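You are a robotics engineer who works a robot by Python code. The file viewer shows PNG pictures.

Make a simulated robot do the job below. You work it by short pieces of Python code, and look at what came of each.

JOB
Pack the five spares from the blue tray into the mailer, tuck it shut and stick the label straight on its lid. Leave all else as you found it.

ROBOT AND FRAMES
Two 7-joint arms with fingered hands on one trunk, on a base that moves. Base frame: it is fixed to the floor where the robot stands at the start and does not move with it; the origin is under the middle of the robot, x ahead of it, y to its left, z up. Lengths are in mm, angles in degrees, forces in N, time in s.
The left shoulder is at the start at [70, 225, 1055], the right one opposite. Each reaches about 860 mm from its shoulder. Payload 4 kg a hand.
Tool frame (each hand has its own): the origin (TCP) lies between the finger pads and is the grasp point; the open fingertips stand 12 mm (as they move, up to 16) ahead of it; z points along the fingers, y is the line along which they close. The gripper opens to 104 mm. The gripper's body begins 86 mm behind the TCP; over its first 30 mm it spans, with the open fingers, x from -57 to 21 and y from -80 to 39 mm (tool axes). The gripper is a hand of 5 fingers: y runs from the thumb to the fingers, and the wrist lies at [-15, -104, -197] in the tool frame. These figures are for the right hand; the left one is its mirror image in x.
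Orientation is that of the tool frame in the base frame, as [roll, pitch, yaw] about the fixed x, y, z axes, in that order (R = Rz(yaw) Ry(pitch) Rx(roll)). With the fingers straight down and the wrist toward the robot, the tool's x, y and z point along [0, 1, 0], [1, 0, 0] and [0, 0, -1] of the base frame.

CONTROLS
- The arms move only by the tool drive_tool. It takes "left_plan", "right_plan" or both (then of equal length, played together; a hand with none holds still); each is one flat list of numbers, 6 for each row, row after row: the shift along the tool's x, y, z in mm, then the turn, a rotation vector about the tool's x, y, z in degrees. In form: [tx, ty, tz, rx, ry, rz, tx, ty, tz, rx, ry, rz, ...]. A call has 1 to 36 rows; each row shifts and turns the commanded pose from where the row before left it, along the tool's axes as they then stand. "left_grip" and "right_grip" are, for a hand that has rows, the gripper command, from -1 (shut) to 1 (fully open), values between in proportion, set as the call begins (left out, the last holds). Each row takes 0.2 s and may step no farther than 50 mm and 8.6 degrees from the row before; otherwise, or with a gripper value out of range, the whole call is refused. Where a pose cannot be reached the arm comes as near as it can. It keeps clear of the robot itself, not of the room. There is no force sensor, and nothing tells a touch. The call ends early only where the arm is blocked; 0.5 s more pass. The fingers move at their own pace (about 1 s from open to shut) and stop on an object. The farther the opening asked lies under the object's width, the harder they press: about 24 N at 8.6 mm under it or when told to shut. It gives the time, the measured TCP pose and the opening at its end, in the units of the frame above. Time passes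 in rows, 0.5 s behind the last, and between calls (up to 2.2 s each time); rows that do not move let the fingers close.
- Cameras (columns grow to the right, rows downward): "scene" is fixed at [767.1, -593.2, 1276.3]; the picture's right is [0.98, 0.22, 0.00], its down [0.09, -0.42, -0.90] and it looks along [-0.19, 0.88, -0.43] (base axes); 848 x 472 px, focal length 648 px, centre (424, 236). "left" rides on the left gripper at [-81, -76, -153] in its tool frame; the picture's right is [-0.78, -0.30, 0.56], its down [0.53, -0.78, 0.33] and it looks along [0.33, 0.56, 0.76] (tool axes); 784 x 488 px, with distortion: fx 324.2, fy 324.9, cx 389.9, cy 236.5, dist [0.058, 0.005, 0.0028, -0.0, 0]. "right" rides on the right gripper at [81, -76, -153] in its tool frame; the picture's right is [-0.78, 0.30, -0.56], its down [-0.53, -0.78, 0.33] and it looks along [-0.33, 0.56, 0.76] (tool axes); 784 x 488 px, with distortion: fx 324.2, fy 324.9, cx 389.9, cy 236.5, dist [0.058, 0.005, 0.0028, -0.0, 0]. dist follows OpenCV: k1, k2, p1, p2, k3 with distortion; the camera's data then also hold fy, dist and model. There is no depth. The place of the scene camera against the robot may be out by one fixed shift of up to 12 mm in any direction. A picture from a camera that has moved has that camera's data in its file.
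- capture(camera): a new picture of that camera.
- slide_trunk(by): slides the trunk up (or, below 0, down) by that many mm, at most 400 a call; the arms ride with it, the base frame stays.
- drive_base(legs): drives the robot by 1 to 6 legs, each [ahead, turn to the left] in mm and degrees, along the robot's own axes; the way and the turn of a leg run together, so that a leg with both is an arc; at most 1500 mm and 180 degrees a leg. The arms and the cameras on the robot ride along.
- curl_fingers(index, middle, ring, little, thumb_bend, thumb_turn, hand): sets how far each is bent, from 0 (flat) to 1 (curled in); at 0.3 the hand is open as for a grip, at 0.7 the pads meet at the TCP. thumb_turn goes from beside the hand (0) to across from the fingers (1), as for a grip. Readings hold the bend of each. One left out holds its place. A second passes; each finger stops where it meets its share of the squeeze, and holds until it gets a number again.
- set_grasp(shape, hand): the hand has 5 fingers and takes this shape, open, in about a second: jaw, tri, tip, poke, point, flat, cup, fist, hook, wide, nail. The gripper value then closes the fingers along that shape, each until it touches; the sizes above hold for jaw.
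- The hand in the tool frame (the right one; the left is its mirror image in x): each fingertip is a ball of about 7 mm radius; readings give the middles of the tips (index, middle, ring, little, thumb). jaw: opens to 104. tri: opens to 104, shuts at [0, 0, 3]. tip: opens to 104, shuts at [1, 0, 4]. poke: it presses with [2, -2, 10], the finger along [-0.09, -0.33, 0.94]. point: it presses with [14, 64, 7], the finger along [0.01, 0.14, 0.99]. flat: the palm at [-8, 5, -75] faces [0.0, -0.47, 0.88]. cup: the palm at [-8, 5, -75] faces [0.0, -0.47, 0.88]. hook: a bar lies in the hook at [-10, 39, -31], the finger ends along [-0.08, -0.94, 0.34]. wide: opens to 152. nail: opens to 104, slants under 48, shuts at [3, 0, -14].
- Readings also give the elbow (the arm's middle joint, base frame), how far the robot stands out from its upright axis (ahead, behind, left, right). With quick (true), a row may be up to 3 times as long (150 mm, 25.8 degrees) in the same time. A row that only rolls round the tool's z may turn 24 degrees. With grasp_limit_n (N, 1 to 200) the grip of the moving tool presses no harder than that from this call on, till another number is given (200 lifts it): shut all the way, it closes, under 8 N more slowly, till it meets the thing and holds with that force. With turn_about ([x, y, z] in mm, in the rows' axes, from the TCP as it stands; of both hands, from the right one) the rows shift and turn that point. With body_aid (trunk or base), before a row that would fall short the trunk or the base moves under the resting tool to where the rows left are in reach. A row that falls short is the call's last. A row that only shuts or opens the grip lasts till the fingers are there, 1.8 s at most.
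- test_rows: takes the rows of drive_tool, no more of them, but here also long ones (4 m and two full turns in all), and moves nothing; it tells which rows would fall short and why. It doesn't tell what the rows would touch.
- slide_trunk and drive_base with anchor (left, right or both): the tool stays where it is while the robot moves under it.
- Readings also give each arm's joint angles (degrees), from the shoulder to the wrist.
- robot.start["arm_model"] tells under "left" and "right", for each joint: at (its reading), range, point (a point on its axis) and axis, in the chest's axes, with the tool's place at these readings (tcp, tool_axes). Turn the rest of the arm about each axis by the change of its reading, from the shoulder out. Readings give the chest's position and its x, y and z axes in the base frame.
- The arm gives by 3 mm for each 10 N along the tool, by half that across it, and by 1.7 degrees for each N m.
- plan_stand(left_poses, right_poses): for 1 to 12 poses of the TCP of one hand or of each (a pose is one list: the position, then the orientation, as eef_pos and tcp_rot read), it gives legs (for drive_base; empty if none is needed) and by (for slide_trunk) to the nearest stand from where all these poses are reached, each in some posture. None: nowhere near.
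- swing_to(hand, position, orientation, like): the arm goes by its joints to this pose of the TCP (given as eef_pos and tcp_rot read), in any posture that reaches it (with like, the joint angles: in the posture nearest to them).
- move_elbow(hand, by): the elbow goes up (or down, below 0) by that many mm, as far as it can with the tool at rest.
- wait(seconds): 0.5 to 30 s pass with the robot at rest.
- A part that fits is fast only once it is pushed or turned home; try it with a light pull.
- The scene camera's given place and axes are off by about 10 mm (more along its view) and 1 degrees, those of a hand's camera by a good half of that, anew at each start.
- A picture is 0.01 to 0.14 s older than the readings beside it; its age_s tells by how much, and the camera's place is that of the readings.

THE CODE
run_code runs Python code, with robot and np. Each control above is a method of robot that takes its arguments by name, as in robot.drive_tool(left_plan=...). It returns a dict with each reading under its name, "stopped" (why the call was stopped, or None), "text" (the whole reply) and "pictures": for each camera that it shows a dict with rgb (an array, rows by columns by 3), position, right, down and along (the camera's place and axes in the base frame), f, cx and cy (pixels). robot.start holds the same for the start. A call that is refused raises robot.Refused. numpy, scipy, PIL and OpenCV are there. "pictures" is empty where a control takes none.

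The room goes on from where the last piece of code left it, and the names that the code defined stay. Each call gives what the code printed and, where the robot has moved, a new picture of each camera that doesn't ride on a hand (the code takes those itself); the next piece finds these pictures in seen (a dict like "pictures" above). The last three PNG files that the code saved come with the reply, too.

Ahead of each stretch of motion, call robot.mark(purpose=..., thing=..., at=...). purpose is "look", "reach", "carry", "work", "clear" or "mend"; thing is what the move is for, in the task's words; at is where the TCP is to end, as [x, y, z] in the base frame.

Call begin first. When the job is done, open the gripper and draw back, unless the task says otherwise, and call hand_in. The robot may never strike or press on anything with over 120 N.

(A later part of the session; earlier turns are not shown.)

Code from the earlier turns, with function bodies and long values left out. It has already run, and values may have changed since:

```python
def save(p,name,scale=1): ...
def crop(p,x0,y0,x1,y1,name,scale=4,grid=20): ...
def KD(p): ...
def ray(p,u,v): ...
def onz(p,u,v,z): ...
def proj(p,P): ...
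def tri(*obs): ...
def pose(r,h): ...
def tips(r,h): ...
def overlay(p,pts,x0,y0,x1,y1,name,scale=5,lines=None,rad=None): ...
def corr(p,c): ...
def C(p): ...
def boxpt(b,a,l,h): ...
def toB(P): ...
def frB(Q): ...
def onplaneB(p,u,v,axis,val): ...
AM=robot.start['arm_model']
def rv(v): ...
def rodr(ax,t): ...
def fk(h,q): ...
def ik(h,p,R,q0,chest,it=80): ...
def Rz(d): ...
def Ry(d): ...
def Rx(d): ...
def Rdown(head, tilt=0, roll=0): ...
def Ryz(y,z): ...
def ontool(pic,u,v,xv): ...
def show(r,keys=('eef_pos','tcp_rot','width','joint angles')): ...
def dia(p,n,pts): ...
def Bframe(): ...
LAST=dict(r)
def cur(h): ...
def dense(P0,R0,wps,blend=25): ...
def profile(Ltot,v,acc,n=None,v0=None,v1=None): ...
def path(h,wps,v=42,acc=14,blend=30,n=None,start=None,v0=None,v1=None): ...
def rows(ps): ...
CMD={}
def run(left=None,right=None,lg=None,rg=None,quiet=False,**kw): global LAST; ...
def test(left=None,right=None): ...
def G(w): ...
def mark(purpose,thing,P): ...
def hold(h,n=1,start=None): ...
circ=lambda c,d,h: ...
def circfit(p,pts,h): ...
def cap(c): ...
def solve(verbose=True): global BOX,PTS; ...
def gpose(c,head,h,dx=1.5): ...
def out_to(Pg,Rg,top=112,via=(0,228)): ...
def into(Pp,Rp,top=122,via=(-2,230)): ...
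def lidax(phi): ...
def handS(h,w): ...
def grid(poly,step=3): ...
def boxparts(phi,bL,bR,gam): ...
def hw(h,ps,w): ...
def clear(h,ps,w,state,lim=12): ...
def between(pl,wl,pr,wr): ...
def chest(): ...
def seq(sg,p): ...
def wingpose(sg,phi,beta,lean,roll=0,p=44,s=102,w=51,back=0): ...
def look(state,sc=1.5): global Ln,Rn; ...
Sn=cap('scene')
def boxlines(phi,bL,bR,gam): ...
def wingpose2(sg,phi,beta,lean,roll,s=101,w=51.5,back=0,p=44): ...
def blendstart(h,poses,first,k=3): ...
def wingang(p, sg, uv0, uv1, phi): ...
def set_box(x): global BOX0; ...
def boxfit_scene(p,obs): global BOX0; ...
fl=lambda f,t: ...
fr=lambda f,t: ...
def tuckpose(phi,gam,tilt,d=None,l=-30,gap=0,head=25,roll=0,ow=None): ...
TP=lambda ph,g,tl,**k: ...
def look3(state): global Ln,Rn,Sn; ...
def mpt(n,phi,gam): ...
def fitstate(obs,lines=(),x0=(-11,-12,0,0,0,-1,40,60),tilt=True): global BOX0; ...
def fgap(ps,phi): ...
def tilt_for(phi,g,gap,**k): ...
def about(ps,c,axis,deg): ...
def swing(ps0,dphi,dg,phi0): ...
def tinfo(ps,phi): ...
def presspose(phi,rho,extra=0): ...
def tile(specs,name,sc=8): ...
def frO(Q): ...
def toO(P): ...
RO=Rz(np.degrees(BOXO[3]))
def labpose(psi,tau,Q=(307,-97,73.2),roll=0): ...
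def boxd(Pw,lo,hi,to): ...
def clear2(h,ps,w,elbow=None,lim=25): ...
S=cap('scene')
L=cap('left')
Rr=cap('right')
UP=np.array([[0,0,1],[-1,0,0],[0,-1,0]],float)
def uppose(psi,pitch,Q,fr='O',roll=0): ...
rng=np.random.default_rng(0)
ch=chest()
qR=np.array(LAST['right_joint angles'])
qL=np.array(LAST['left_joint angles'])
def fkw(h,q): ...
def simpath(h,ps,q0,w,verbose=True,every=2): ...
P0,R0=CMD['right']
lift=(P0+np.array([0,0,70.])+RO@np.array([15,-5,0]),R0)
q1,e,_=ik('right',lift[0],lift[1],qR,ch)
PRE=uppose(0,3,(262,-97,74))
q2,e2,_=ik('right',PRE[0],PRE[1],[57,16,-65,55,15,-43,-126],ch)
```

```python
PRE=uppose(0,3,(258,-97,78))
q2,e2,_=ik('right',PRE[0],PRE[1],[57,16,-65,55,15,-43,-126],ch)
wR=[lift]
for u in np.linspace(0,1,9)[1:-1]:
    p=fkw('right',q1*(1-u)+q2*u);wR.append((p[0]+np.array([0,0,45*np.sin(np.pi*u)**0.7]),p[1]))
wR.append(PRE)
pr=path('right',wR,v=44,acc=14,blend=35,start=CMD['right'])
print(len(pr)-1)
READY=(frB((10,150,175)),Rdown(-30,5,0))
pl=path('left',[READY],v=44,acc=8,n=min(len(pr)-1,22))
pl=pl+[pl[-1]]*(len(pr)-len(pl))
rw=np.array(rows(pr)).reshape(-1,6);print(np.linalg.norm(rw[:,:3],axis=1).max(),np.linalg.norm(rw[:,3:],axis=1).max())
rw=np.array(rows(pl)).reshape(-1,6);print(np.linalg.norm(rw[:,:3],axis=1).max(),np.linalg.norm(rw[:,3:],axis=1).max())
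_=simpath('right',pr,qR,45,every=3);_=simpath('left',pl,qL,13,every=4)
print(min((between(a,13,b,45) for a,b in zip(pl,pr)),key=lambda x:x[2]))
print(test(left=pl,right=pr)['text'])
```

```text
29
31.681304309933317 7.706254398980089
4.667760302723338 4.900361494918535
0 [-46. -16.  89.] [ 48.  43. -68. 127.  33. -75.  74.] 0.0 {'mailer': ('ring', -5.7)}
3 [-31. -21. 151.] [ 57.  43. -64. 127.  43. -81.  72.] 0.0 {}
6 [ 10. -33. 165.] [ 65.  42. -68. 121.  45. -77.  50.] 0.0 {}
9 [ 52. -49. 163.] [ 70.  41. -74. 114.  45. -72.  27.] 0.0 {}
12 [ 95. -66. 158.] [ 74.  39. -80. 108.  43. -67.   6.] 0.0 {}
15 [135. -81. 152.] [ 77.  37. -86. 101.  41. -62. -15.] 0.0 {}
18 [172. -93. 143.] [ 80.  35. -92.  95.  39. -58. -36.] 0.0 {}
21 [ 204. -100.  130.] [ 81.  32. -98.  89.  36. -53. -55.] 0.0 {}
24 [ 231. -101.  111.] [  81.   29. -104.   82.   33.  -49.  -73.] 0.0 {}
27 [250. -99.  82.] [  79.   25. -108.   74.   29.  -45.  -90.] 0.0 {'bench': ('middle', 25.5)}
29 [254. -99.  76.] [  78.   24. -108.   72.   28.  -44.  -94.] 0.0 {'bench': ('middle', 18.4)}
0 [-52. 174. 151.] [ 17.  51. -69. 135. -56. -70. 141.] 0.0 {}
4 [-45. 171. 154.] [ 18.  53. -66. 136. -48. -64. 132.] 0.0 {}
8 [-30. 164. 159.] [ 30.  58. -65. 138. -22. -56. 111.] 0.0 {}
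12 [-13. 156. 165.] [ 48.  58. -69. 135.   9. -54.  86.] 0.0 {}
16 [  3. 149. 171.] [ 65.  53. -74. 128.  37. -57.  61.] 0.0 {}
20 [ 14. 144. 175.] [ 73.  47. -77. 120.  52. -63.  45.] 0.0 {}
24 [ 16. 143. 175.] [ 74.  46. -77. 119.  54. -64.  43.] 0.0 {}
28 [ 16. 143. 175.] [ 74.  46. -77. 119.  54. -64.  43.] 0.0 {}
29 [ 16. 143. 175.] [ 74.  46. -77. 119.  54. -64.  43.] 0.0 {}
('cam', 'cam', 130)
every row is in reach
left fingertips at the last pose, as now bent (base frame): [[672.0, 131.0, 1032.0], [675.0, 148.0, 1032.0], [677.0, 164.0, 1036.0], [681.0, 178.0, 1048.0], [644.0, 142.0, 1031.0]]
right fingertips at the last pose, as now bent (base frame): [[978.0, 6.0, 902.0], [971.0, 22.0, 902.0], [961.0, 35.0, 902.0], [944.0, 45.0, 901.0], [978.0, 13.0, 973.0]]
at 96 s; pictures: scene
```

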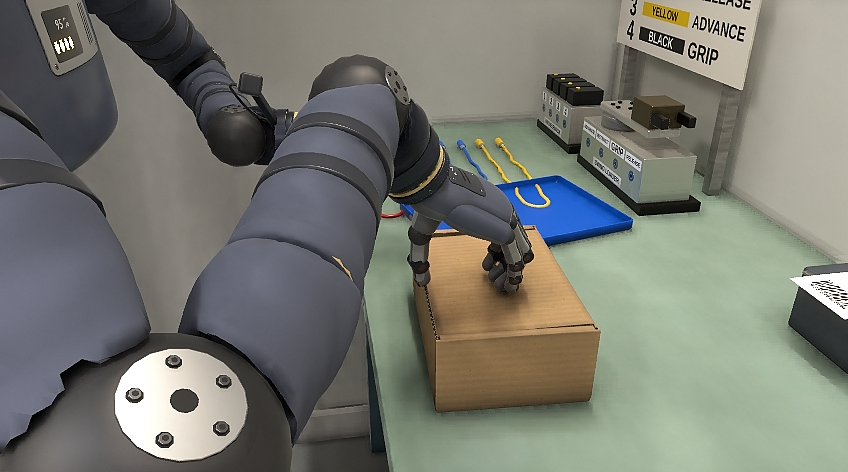

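```python
mark('reach','label',PRE[0])
r=run(left=pl,right=pr,rg=G(26))
look3((90,90,90,90))
save(Rn,'c.png')
```

```text
left rows 29 t 101.7 B [ 10.8 149.9 172.6] err [ 0.8 -0.1 -2.4] rot err [ 0.3 -0.2  0. ] w 13.2 q [ 80.  47. -84. 119.  55. -60.  46.] stopped None
right rows 29 t 101.7 B [264.  -76.4  75.5] err [ 0.8  0.2 -0.7] rot err [-0.1 -0.3 -0. ] w 25.6 q [  83.   22. -118.   72.   30.  -42.  -87.] stopped None
at 102 s; pictures: scene, a.png, b.png, c.png
```

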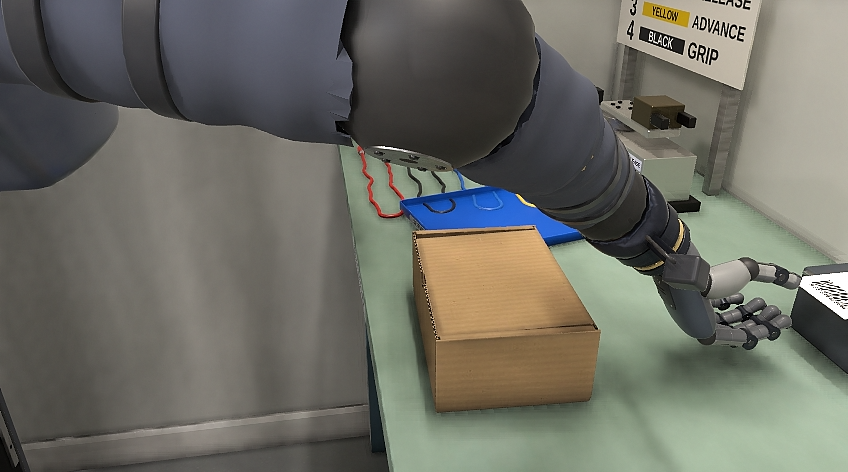

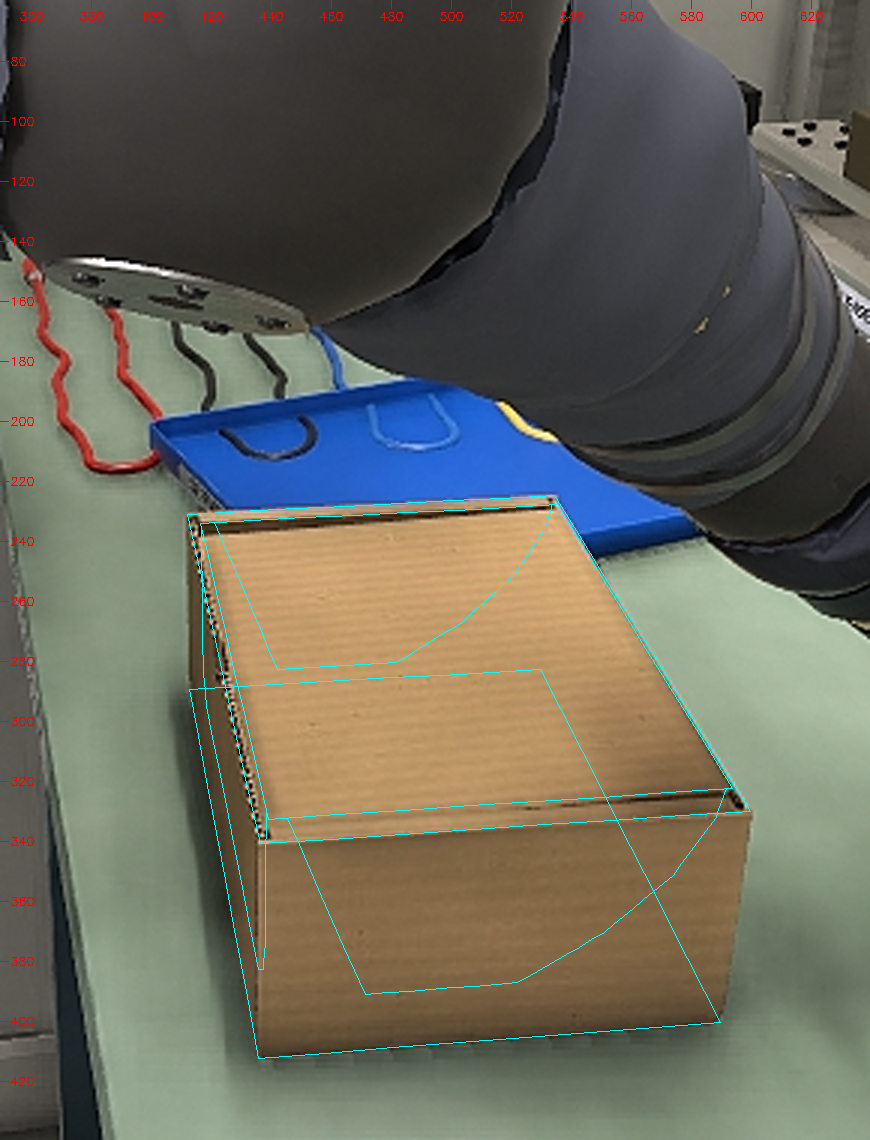

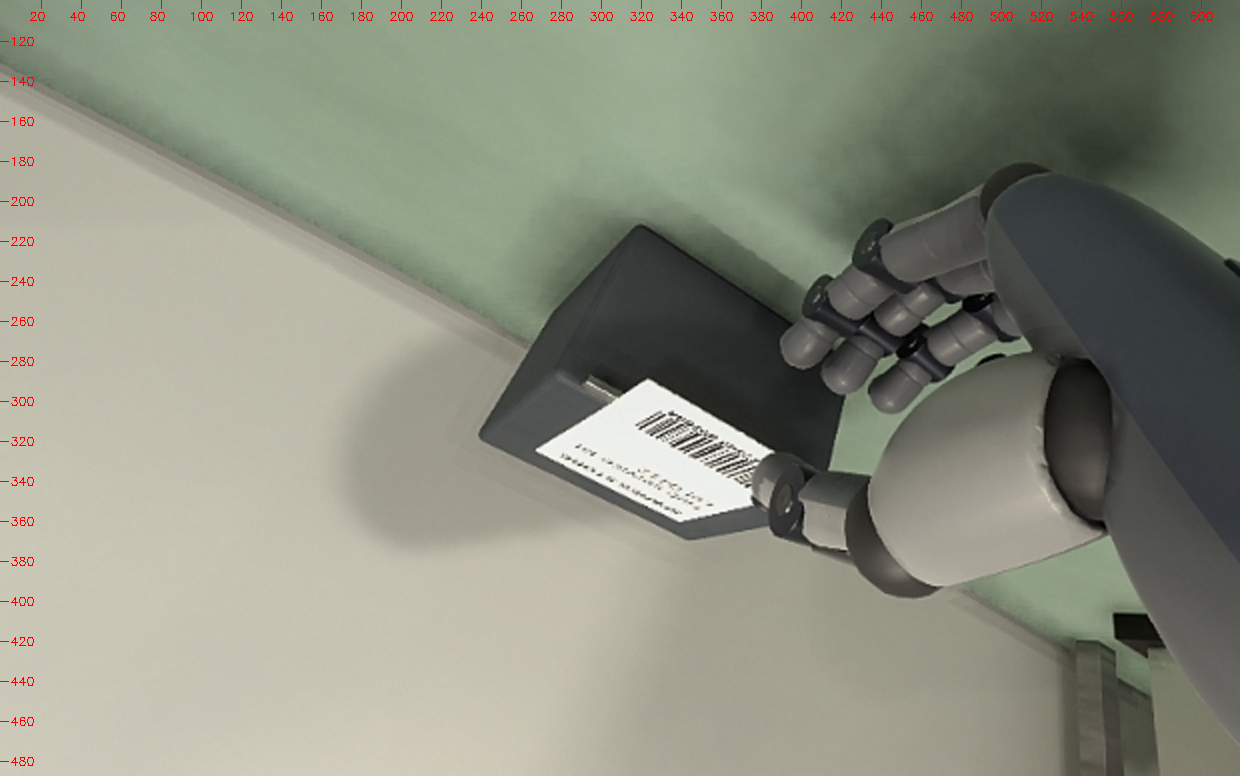

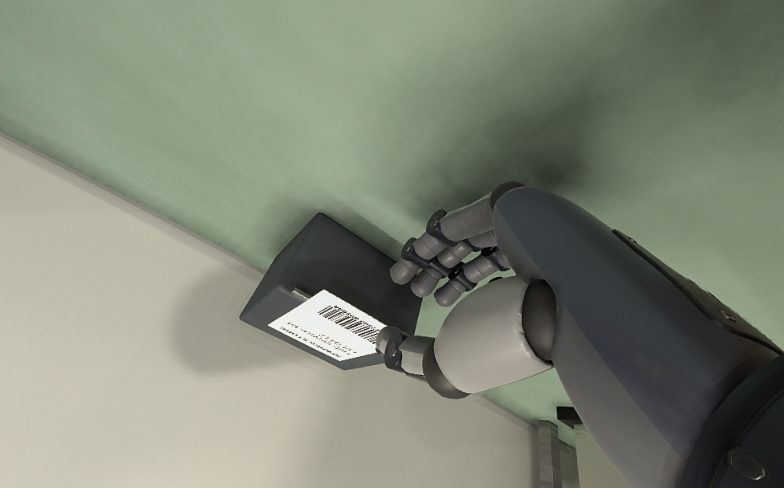

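```python
lab=[PTS[k] for k in('labFL','labFR','labBR','labBL')]
print([toO(p) for p in lab])
overlay(C(Rn),np.array(lab),250,265,410,385,'a.png',7,rad=3)
overlay(C(Ln),np.array(lab),0,0,784,488,'b.png',1.5,rad=2,lines=boxlines(90,90,90,90))
overlay(C(Sn),np.array(lab),740,240,848,360,'c.png',7,rad=3)
print(toO(cur('right')[0]),LAST['right_fingertips'],LAST['right_bend'])
```

```text
[array([295.3, -58.3,  73.1]), array([ 295.5, -135. ,   72.7]), array([ 410.7, -135.4,   74.4]), array([411. , -58.3,  74.1])]
[255.2 -98.3  75.5] [[5.9, 20.5, 4.0], [-10.9, 20.2, 4.5], [-26.1, 20.6, -0.6], [-43.3, 22.4, -11.4], [-0.3, -21.3, 3.3]] [0.6, 0.6, 0.6, 0.6, 0.6, 1.0]
at 102 s; pictures: a.png, b.png, c.png
```

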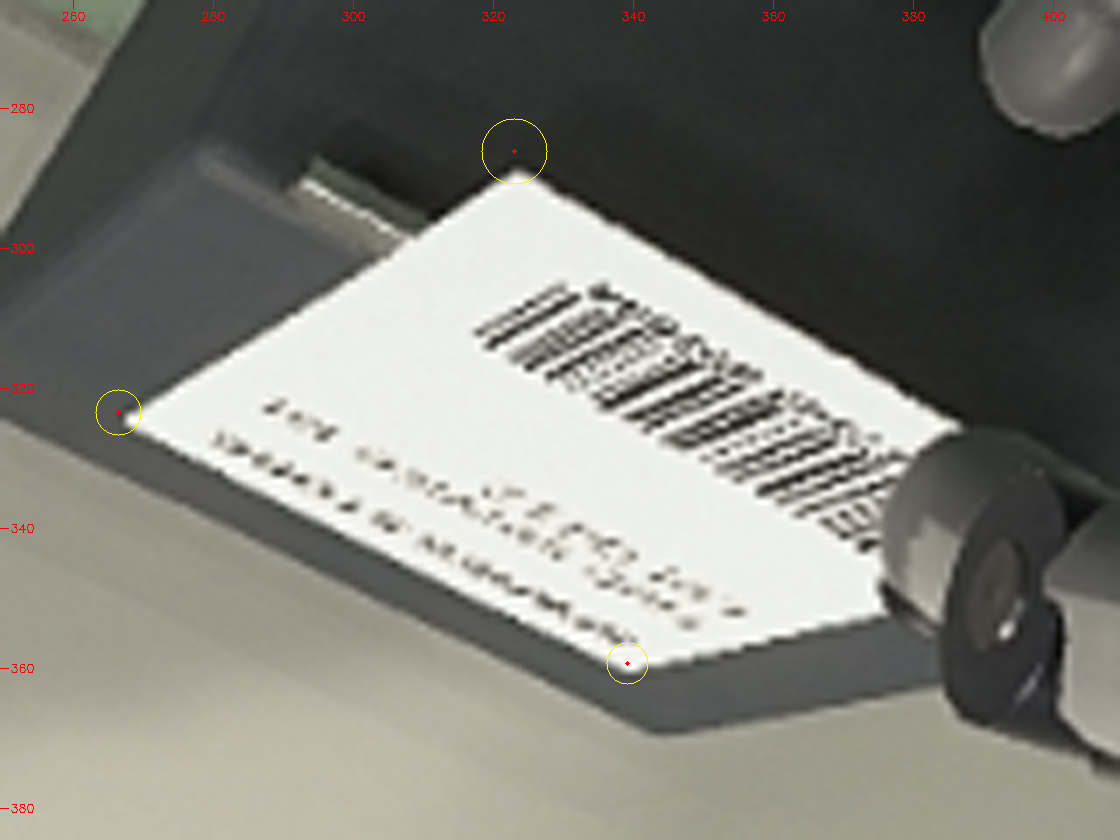

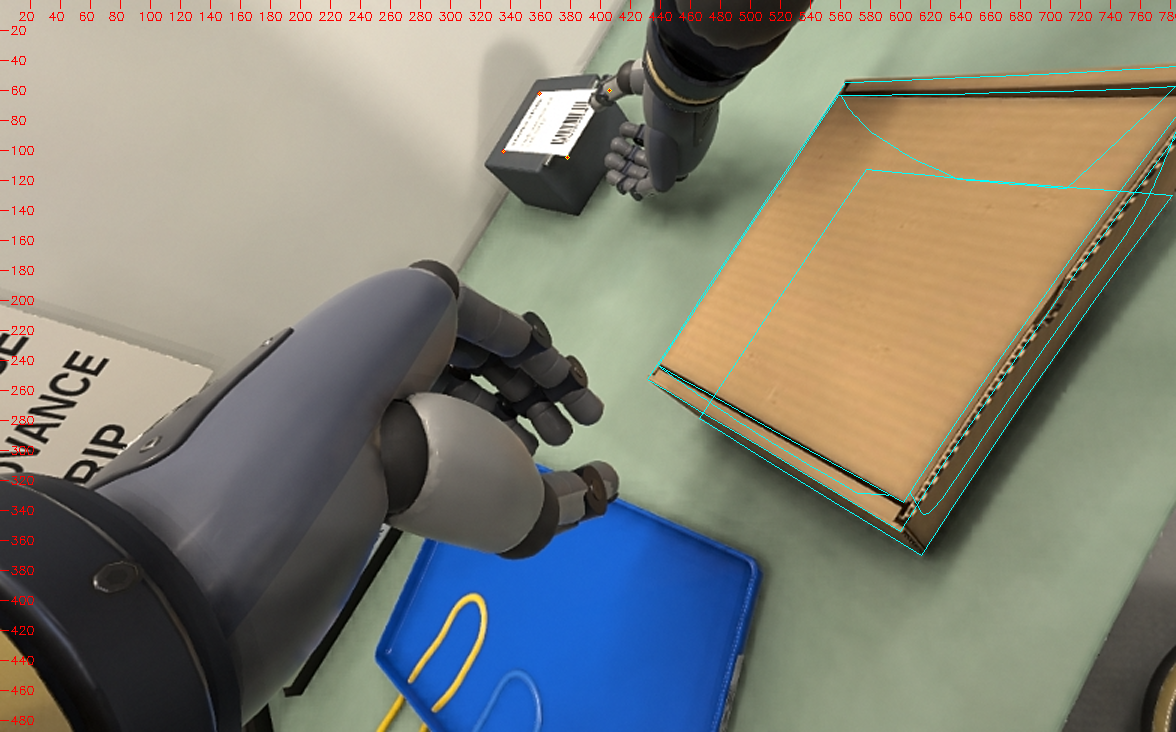

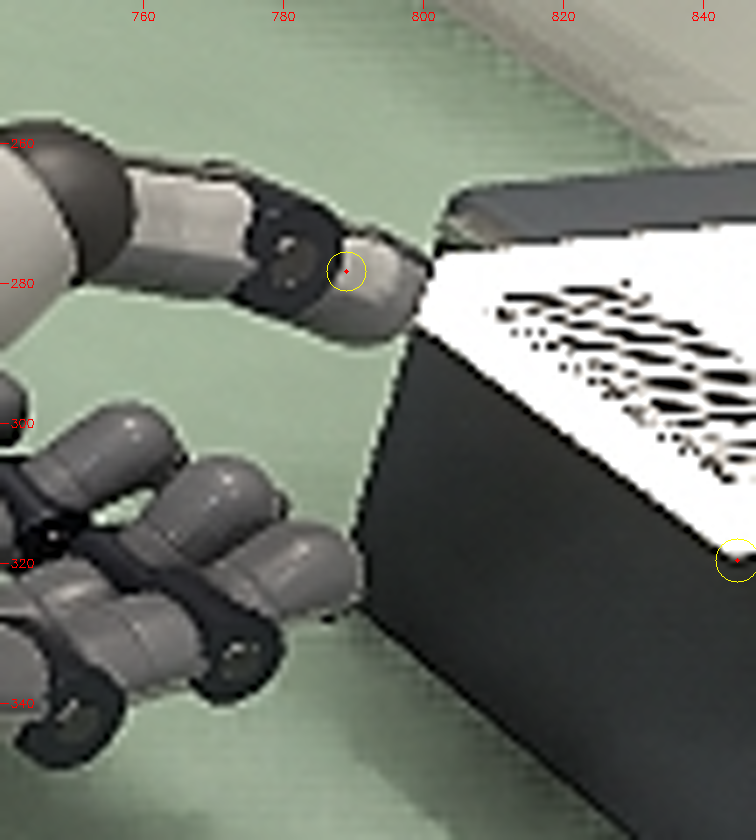

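```python
Rg=RO@Ry(2)@UP
Pg=frO((306.5,-96.7,74.4))-Rg@np.array([-1.5,-0.5,3.7])
pr=path('right',[(Pg,Rg)],v=20,acc=8,start=CMD['right'])
print(len(pr)-1,clear2('right',pr[-1],25))
mark('reach','label',Pg)
r=run(right=pr)
Sn=cap('scene');Rn=cap('right');Ln=cap('left')
print(toO(cur('right')[0]),[toO(t) for t in tips(LAST,'right')])
overlay(C(Rn),np.array(lab),260,250,460,390,'a.png',6,rad=1)
overlay(C(Ln),np.array(lab),320,30,450,150,'b.png',7,rad=1)
overlay(C(Sn),np.array(lab),740,240,848,360,'c.png',7,rad=1)
```

```text
5 {'bench': ('middle', 20.1), 'disp': ('middle', 16.9), 'bar': ('middle', 13.9), 'label': ('index', 11.4)}
right rows 5 t 103.0 B [314.4 -73.   73.2] err [ 3.   0.4 -0.9] rot err [ 0.  -0.1 -0.1] w 25.6 q [  81.   15. -118.   55.   38.  -33.  -95.] stopped None
[305.8 -98.   73.2] [array([ 309.1, -103.9,   52.5]), array([309.6, -87.1,  52.8]), array([304.5, -71.9,  52.6]), array([293.6, -54.7,  51.1]), array([309.9, -97.6,  94.3])]
at 103 s; pictures: scene, a.png, b.png, c.png
```

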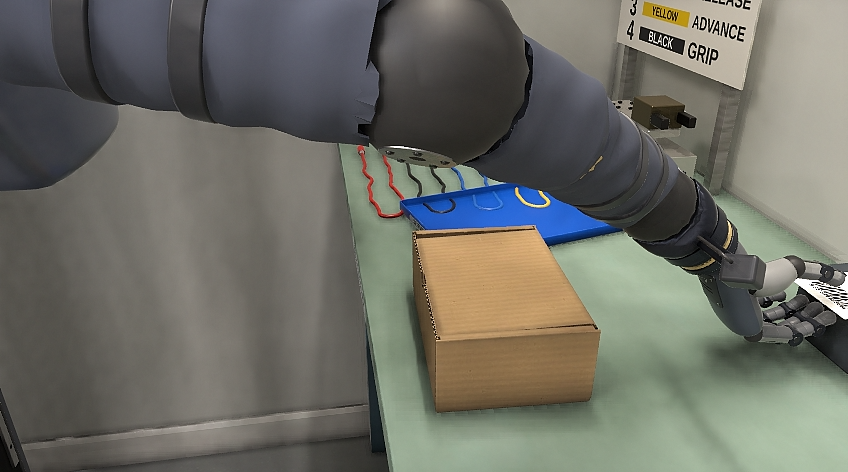

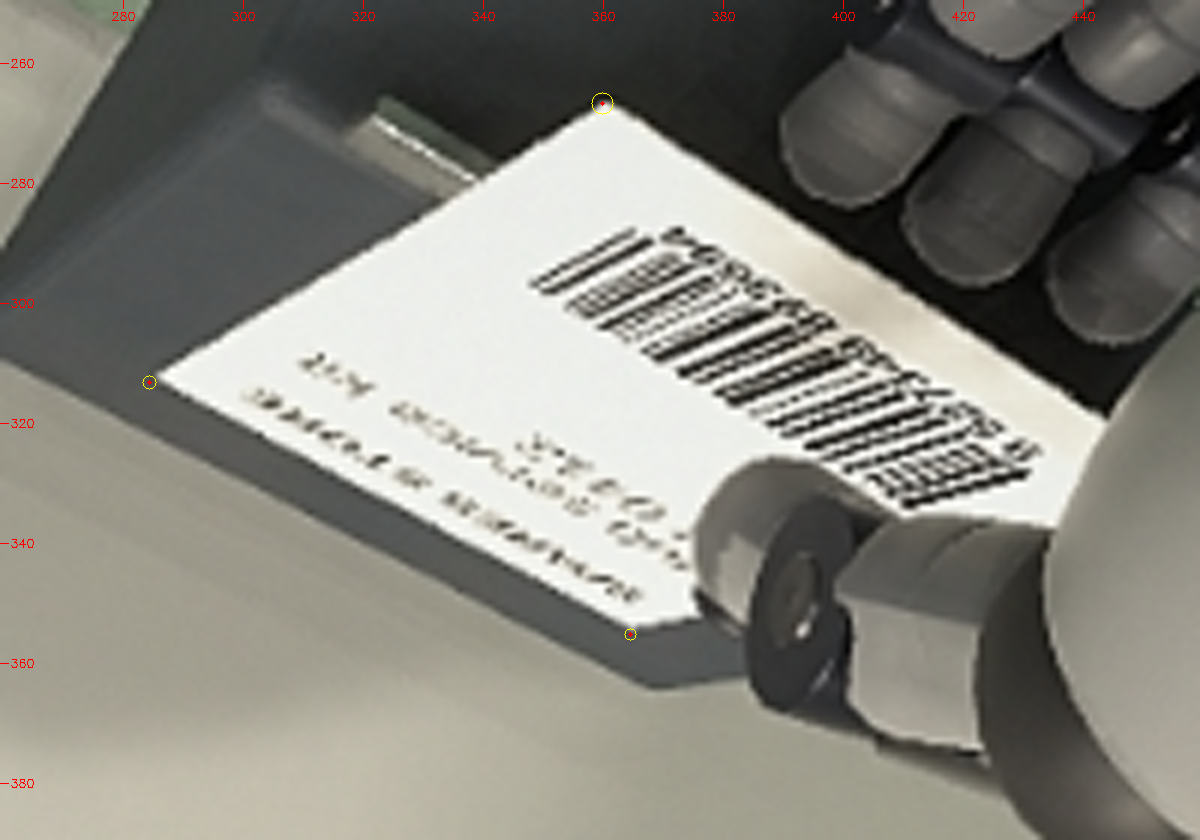

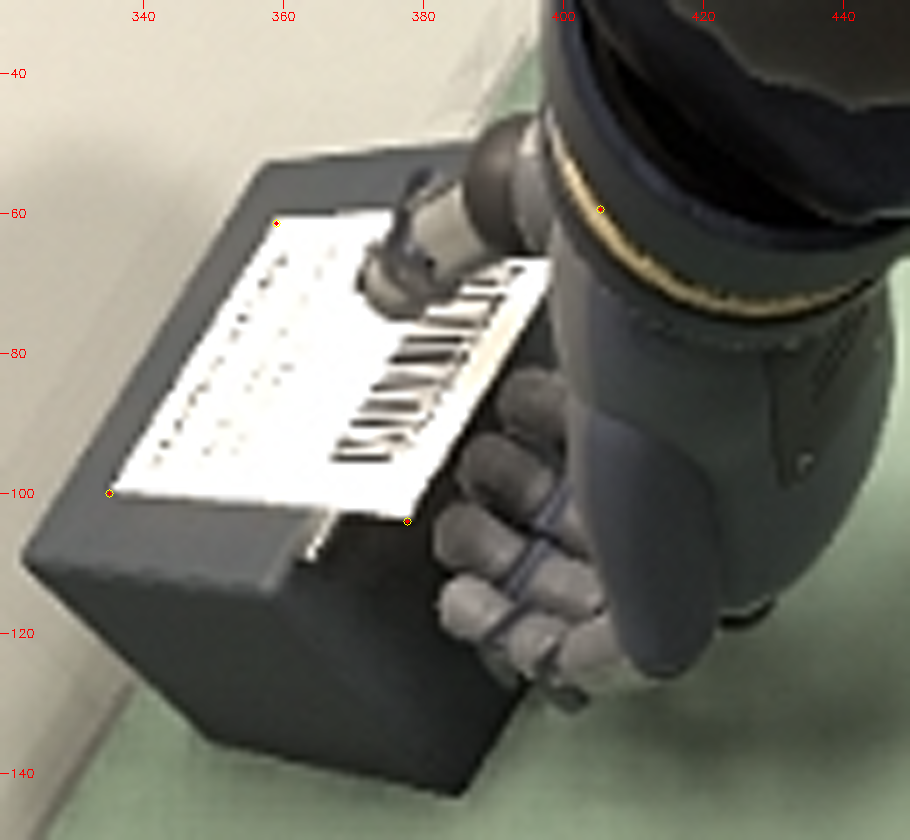

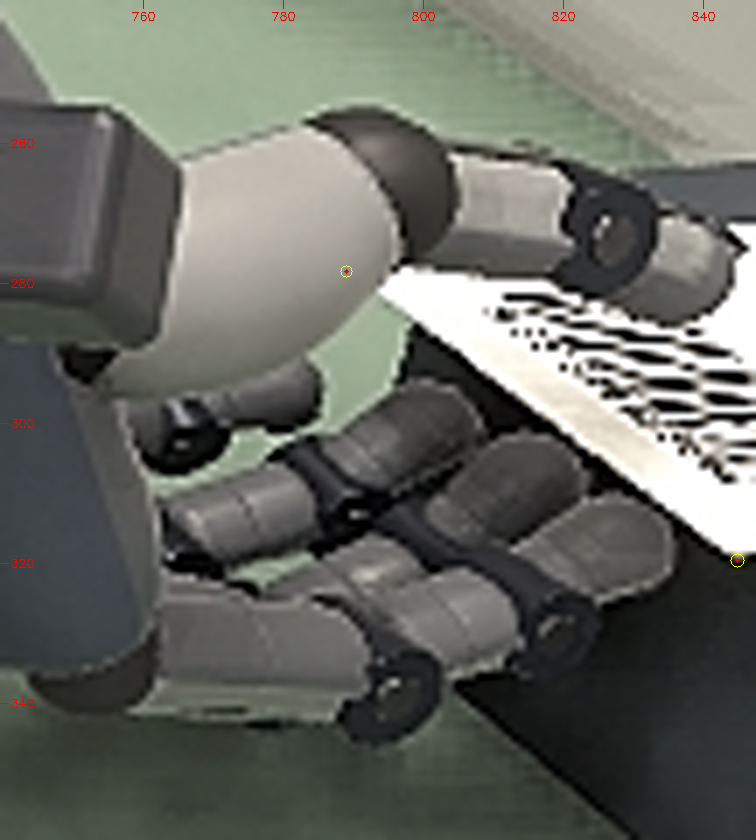

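```python
mark('reach','label',cur('right')[0])
r=robot.curl_fingers(hand='right',index=0.735,middle=0.735,ring=0.68,little=0.68,thumb_bend=0.73)
LAST={**LAST,**r}
print(r['text'])
Sn=cap('scene');Rn=cap('right');Ln=cap('left')
print(toO(cur('right')[0]),[toO(t) for t in tips(LAST,'right')])
overlay(C(Rn),np.array(lab),260,250,460,390,'a.png',6,rad=1)
overlay(C(Ln),np.array(lab),320,30,450,150,'b.png',7,rad=1)
overlay(C(Sn),np.array(lab),740,240,848,360,'c.png',7,rad=1)
```

```text
time_s: 104.3
left_eef_pos: [658.9, 140.2, 1035.3]
left_tcp_rot: [175.2, 0.2, 79.5]
left_width: 13.2
left_shape: jaw
left_bend: [0.64, 0.65, 0.65, 0.65, 0.66, 1.0]
left_fingertips: [[-6.0, 13.9, 4.0], [11.2, 13.5, 3.9], [27.2, 13.2, 0.1], [42.4, 15.9, -12.3], [-0.4, -15.1, 3.1]]
left_joint angles: [79.9, 47.3, -84.2, 119.3, 54.9, -60.0, 45.7]
left_elbow: [324.0, 396.8, 1212.8]
right_eef_pos: [1016.2, 30.5, 936.4]
right_tcp_rot: [-92.0, -0.2, -66.8]
right_width: 0.0
right_shape: fingers
right_bend: [0.71, 0.71, 0.68, 0.68, 0.7, 1.0]
right_fingertips: [[6.0, 6.7, 2.0], [-11.1, 7.5, 0.9], [-27.5, 10.0, -0.5], [-43.0, 12.1, -12.0], [0.8, -4.6, 2.5]]
right_joint angles: [81.4, 15.4, -118.0, 55.6, 37.8, -33.3, -94.5]
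right_elbow: [689.0, -261.2, 1194.9]
trunk travel left (down, up): [-749.0, 191.0]
robot x, y, heading: [219.6, -142.5, 22.7]
stands out: [817.0, 270.0, 521.0, 376.0]
chest position: [216.6, -139.1, 1254.1]
chest axes: [[0.9226, 0.3858, 0.0006], [-0.3858, 0.9226, -0.0001], [-0.0006, -0.0001, 1.0]]
[302.4 -96.6  75.2] [array([ 304.2, -102.6,   68.4]), array([303. , -85.6,  67.6]), array([301.4, -69.2,  65.1]), array([289.8, -53.7,  63.3]), array([305. , -97.4,  79.7])]
at 104 s; pictures: scene, a.png, b.png, c.png
```

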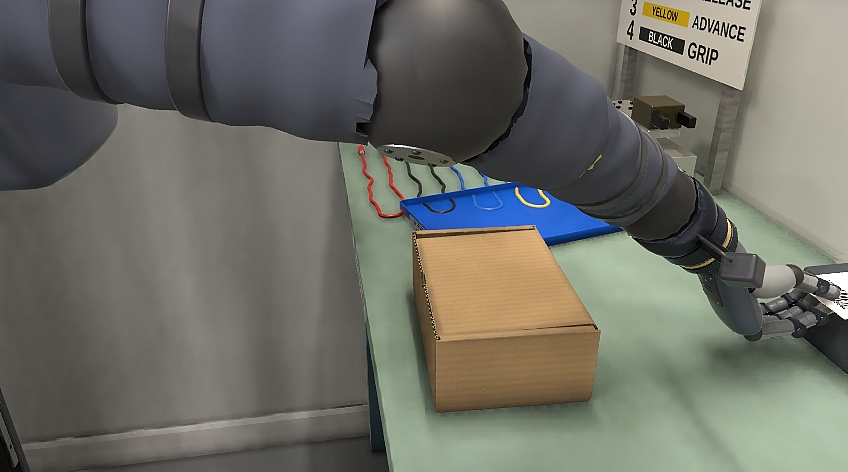

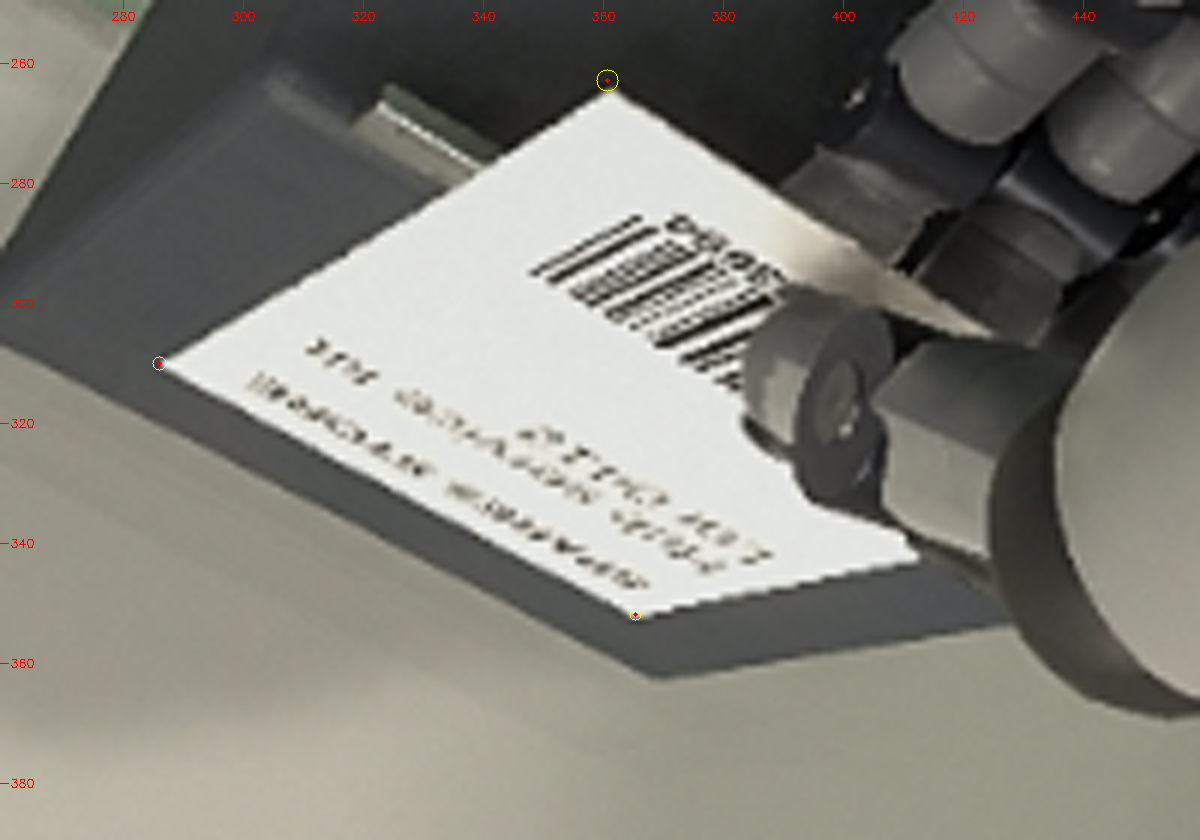

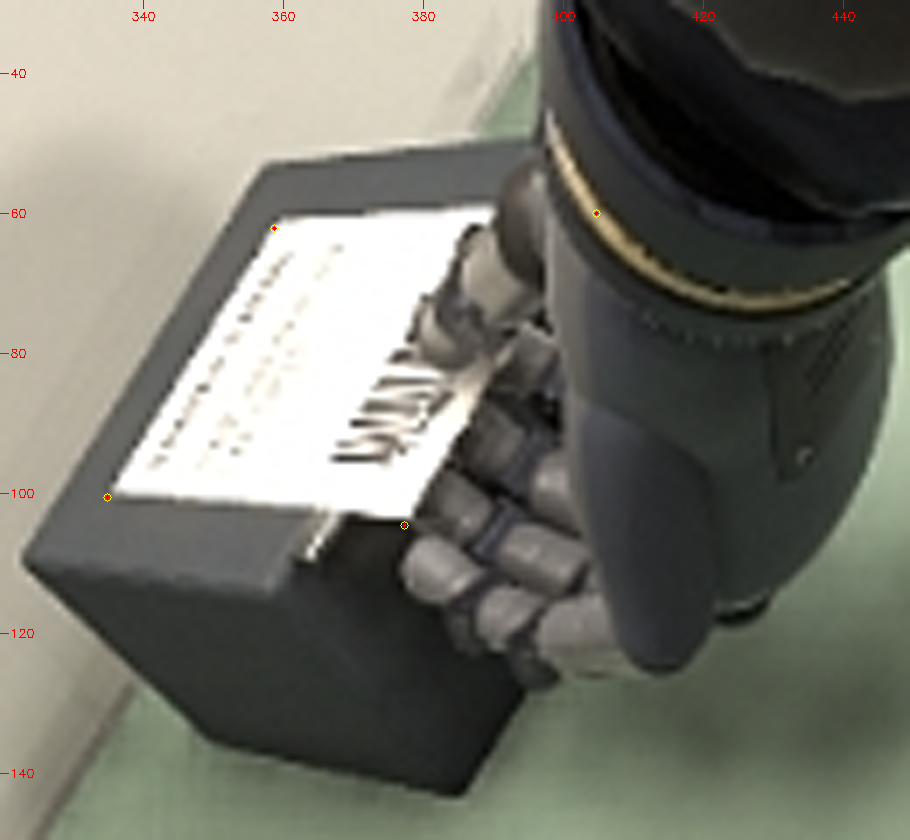

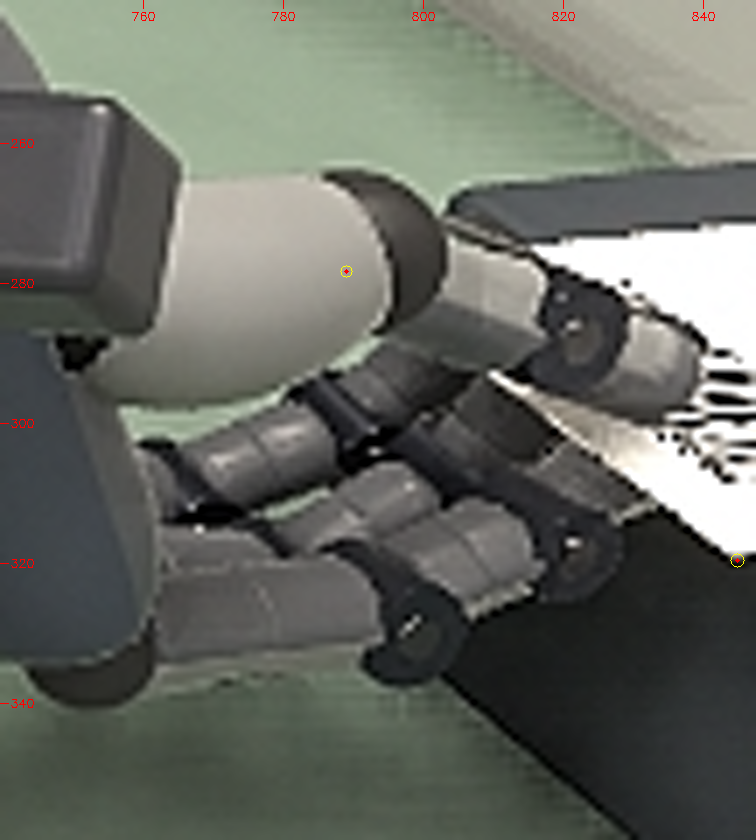

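```python
P0,R0=CMD['right']
Pt=P0+RO@np.array([0,0,22.])
pr=path('right',[(Pt,R0)],v=7,acc=3,start=CMD['right'])
mark('work','label',Pt)
r=run(right=pr)
Sn=cap('scene');Rn=cap('right');Ln=cap('left')
print(toO(cur('right')[0]),LAST['right_fingertips'],LAST['right_bend'])
overlay(C(Rn),np.array(lab),260,220,460,390,'a.png',6,rad=1)
overlay(C(Ln),np.array(lab),320,30,450,150,'b.png',7,rad=1)
overlay(C(Sn),np.array(lab),740,220,848,360,'c.png',7,rad=1)
```

```text
right rows 6 t 105.8 B [312.1 -73.3  96.6] err [0.7 0.1 0.5] rot err [-0.1 -0.1 -0.1] w 0.0 q [  84.   17. -118.   59.   40.  -35.  -96.] stopped None
[303.5 -98.2  96.6] [[6.0, 6.2, 2.3], [-11.5, 5.6, 0.3], [-27.5, 10.0, -0.5], [-43.0, 12.1, -12.0], [0.8, -4.6, 2.5]] [0.71, 0.71, 0.68, 0.68, 0.71, 1.0]
at 106 s; pictures: scene, a.png, b.png, c.png
```

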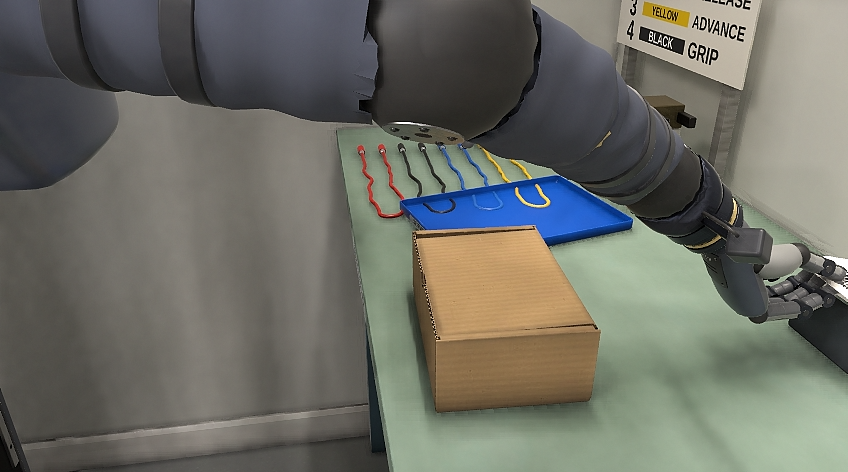

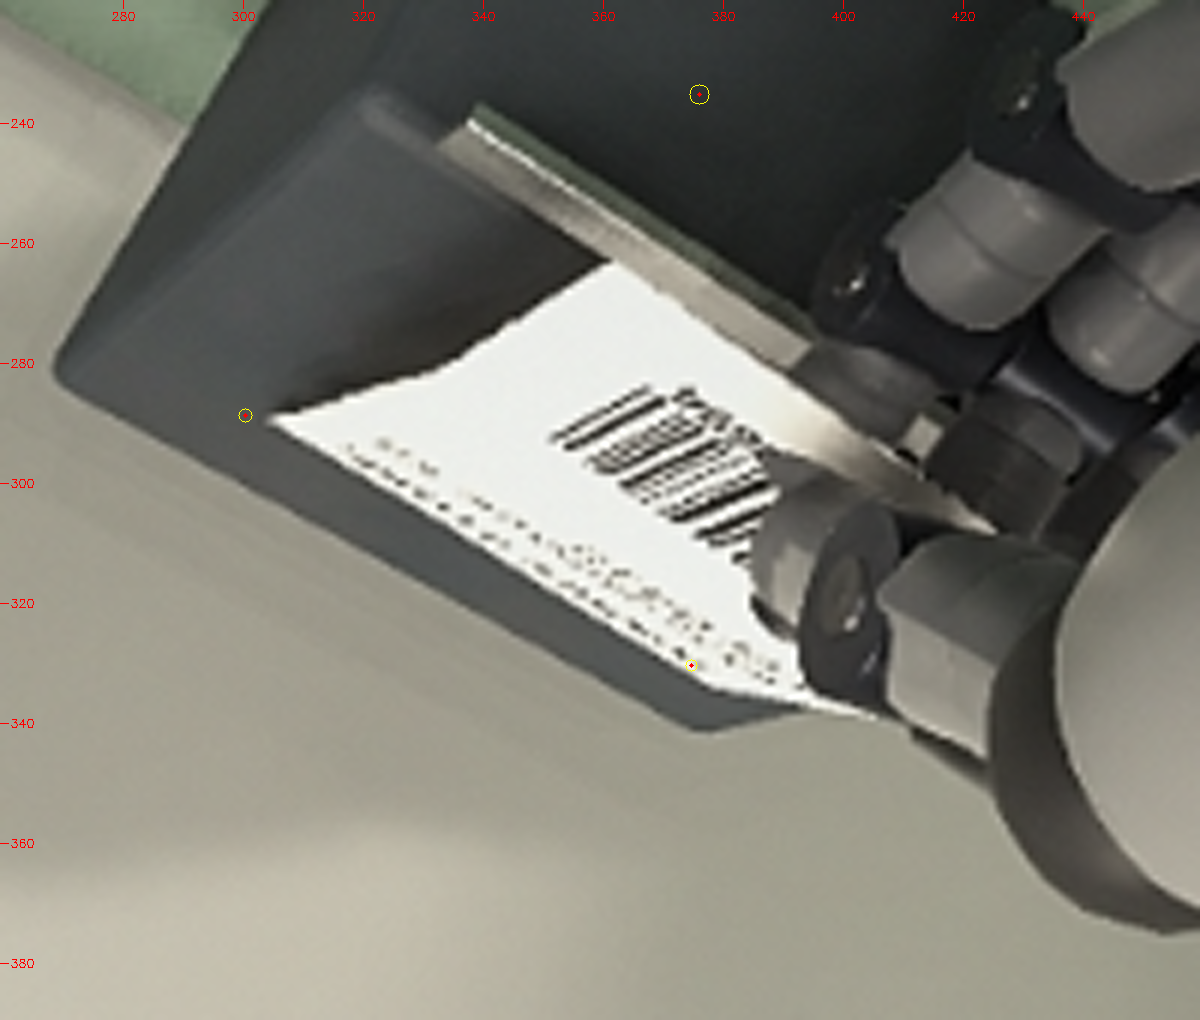

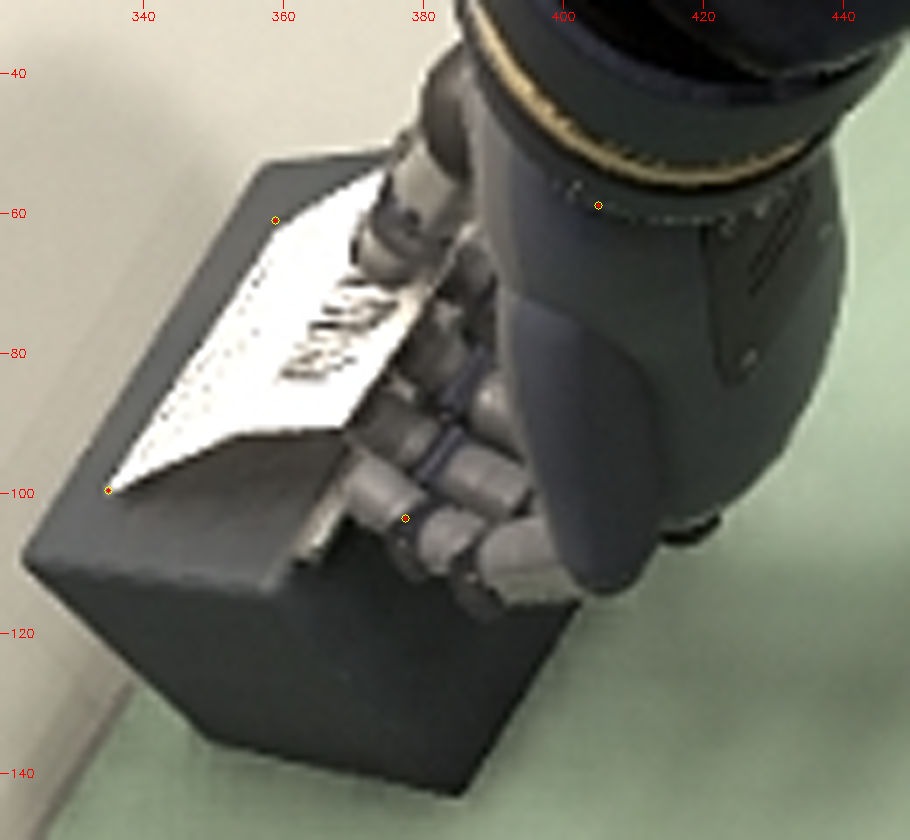

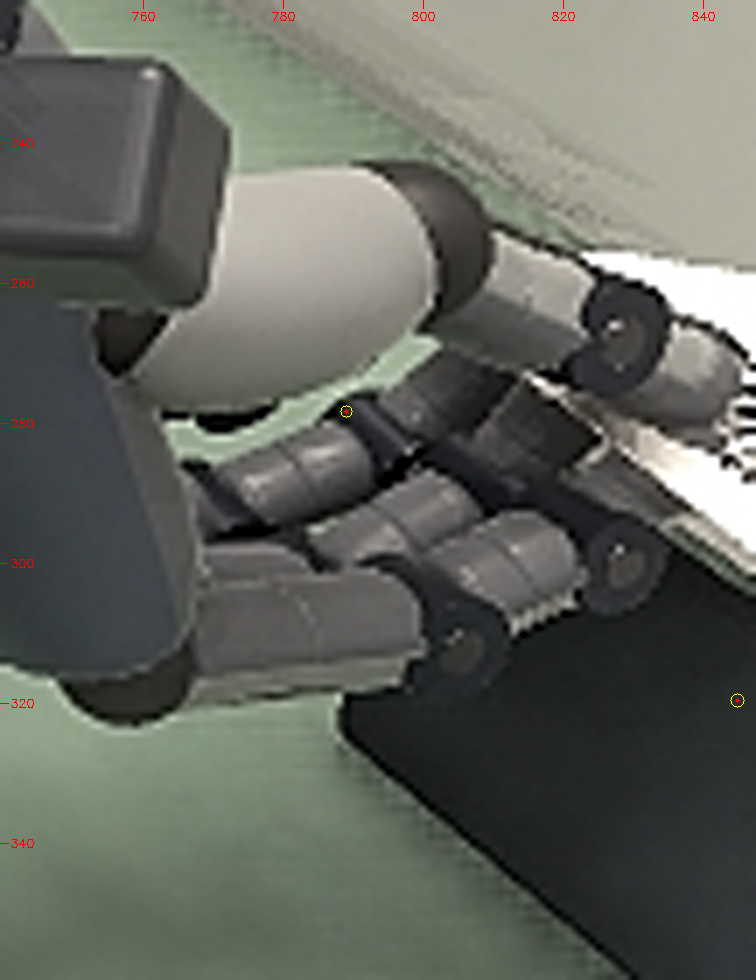

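```python
def uppose2(Qb,pitch,yaw=0,roll=0):
    R=Bframe()[1]@Rz(yaw)@Ry(pitch)@Rx(roll)@UP
    return frB(Qb)-R@np.array([-1.5,0.5,2.0]),R
HOV=uppose2((-48,0,140),2)
P0,R0=CMD['right']
pr=path('right',[(frO((285,-97,140)),R0),(frO((200,-75,160)),R0),(frB((-10,-5,160)),HOV[1]),HOV],v=34,acc=7,blend=50,start=CMD['right'])
print(len(pr)-1)
ch=chest();qR=np.array(LAST['right_joint angles'])
qs=simpath('right',pr,qR,0,every=2)
print(min((between(cur('left'),13,b,0) for b in pr),key=lambda x:x[2]))
for pit,hh in((2,118),(8,112),(14,108)):
    p=uppose2((-48,0,hh),pit);q,e,Pj=ik('right',p[0],p[1],qs[-1],ch);print(pit,hh,np.round(q),e,clear2('right',p,0,Pj[3]))
print(test(right=pr+[uppose2((-48,0,110),8)])['text'])
```

```text
17
0 [303. -98.  96.] [  83.   17. -116.   59.   39.  -36.  -97.] 0.0 {'disp': ('middle', 21.9), 'bar': ('middle', 15.2), 'label': ('middle', -0.7)}
2 [296. -98. 110.] [  83.   20. -113.   63.   38.  -39.  -98.] 0.0 {'bar': ('index', 30.8), 'label': ('middle', 13.9)}
4 [270. -93. 139.] [  86.   24. -110.   74.   36.  -46.  -97.] 0.0 {}
6 [212. -78. 156.] [  87.   29. -107.   91.   31.  -57.  -91.] 0.0 {}
8 [148. -59. 160.] [  85.   31. -106.  105.   27.  -69.  -85.] 0.0 {}
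10 [ 85. -40. 160.] [  83.   30. -105.  116.   24.  -81.  -79.] 0.0 {'mailer': ('middle', 31.8)}
12 [ 22. -21. 160.] [  80.   26. -105.  125.   22.  -94.  -73.] 0.0 {'mailer': ('middle', 31.5)}
14 [-28.  -9. 151.] [  77.   22. -107.  130.   20. -103.  -67.] 0.0 {'mailer': ('middle', 23.1)}
16 [-51.  -5. 142.] [  75.   20. -109.  131.   18. -107.  -65.] 0.0 {'mailer': ('middle', 17.1)}
17 [-54.  -4. 141.] [  75.   19. -109.  132.   18. -107.  -64.] 0.0 {'mailer': ('middle', 17.5)}
('cam', 'wrist', 81)
2 118 [  73.   19. -112.  129.   15. -106.  -63.] 0.022508831188329984 {'mailer': ('middle', 0.9)}
8 112 [  73.   21. -108.  129.   22. -102.  -65.] 0.019678509374824484 {'mailer': ('middle', 0.9)}
14 108 [  73.   22. -105.  129.   29.  -99.  -68.] 0.017008711967327127 {'mailer': ('middle', 0.7)}
every row is in reach
right fingertips at the last pose, as now bent (base frame): [[657.0, -28.0, 965.0], [649.0, -13.0, 967.0], [643.0, 2.0, 962.0], [626.0, 13.0, 961.0], [656.0, -23.0, 976.0]]
at 106 s; pictures: scene
```

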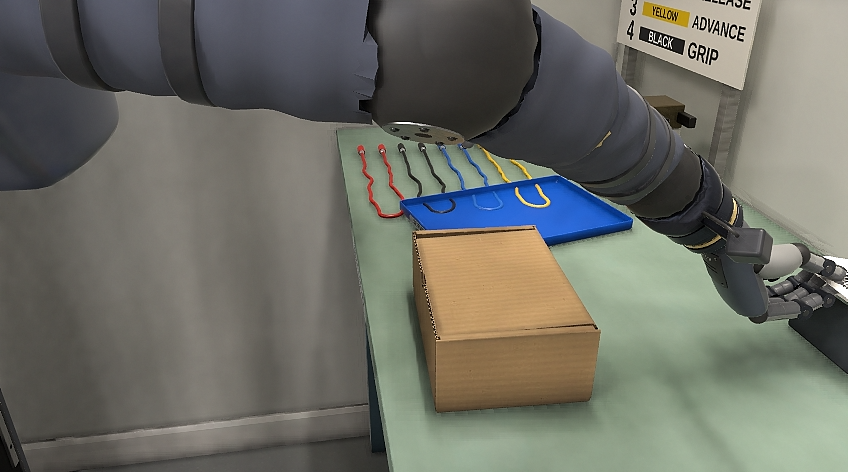

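```python
pr=path('right',[(frO((288,-97,140)),R0),(frO((140,-55,172)),HOV[1])],v=32,acc=7,blend=50,start=CMD['right'])
print(len(pr)-1)
mark('carry','label',pr[-1][0])
r=run(right=pr)
Sn=cap('scene');Rn=cap('right');Ln=cap('left')
print(toO(cur('right')[0]),LAST['right_fingertips'],LAST['right_bend'])
crop(Rn,260,200,460,390,'a.png',6)
crop(Ln,300,0,560,200,'b.png',4)
crop(Sn,580,120,848,360,'c.png',4)
```

```text
11
right rows 11 t 108.4 B [148.1 -39.5 171.5] err [ 1.8  0.8 -0.5] rot err [0.2 0.2 0.1] w 0.0 q [  95.   27. -116.  106.   32.  -69.  -75.] stopped None
[141.8 -54.3 171.5] [[6.0, 6.2, 2.3], [-11.5, 5.6, 0.3], [-27.5, 10.0, -0.5], [-43.0, 12.1, -12.0], [0.4, -5.0, 0.8]] [0.71, 0.71, 0.68, 0.68, 0.71, 1.0]
at 108 s; pictures: scene, a.png, b.png, c.png
```

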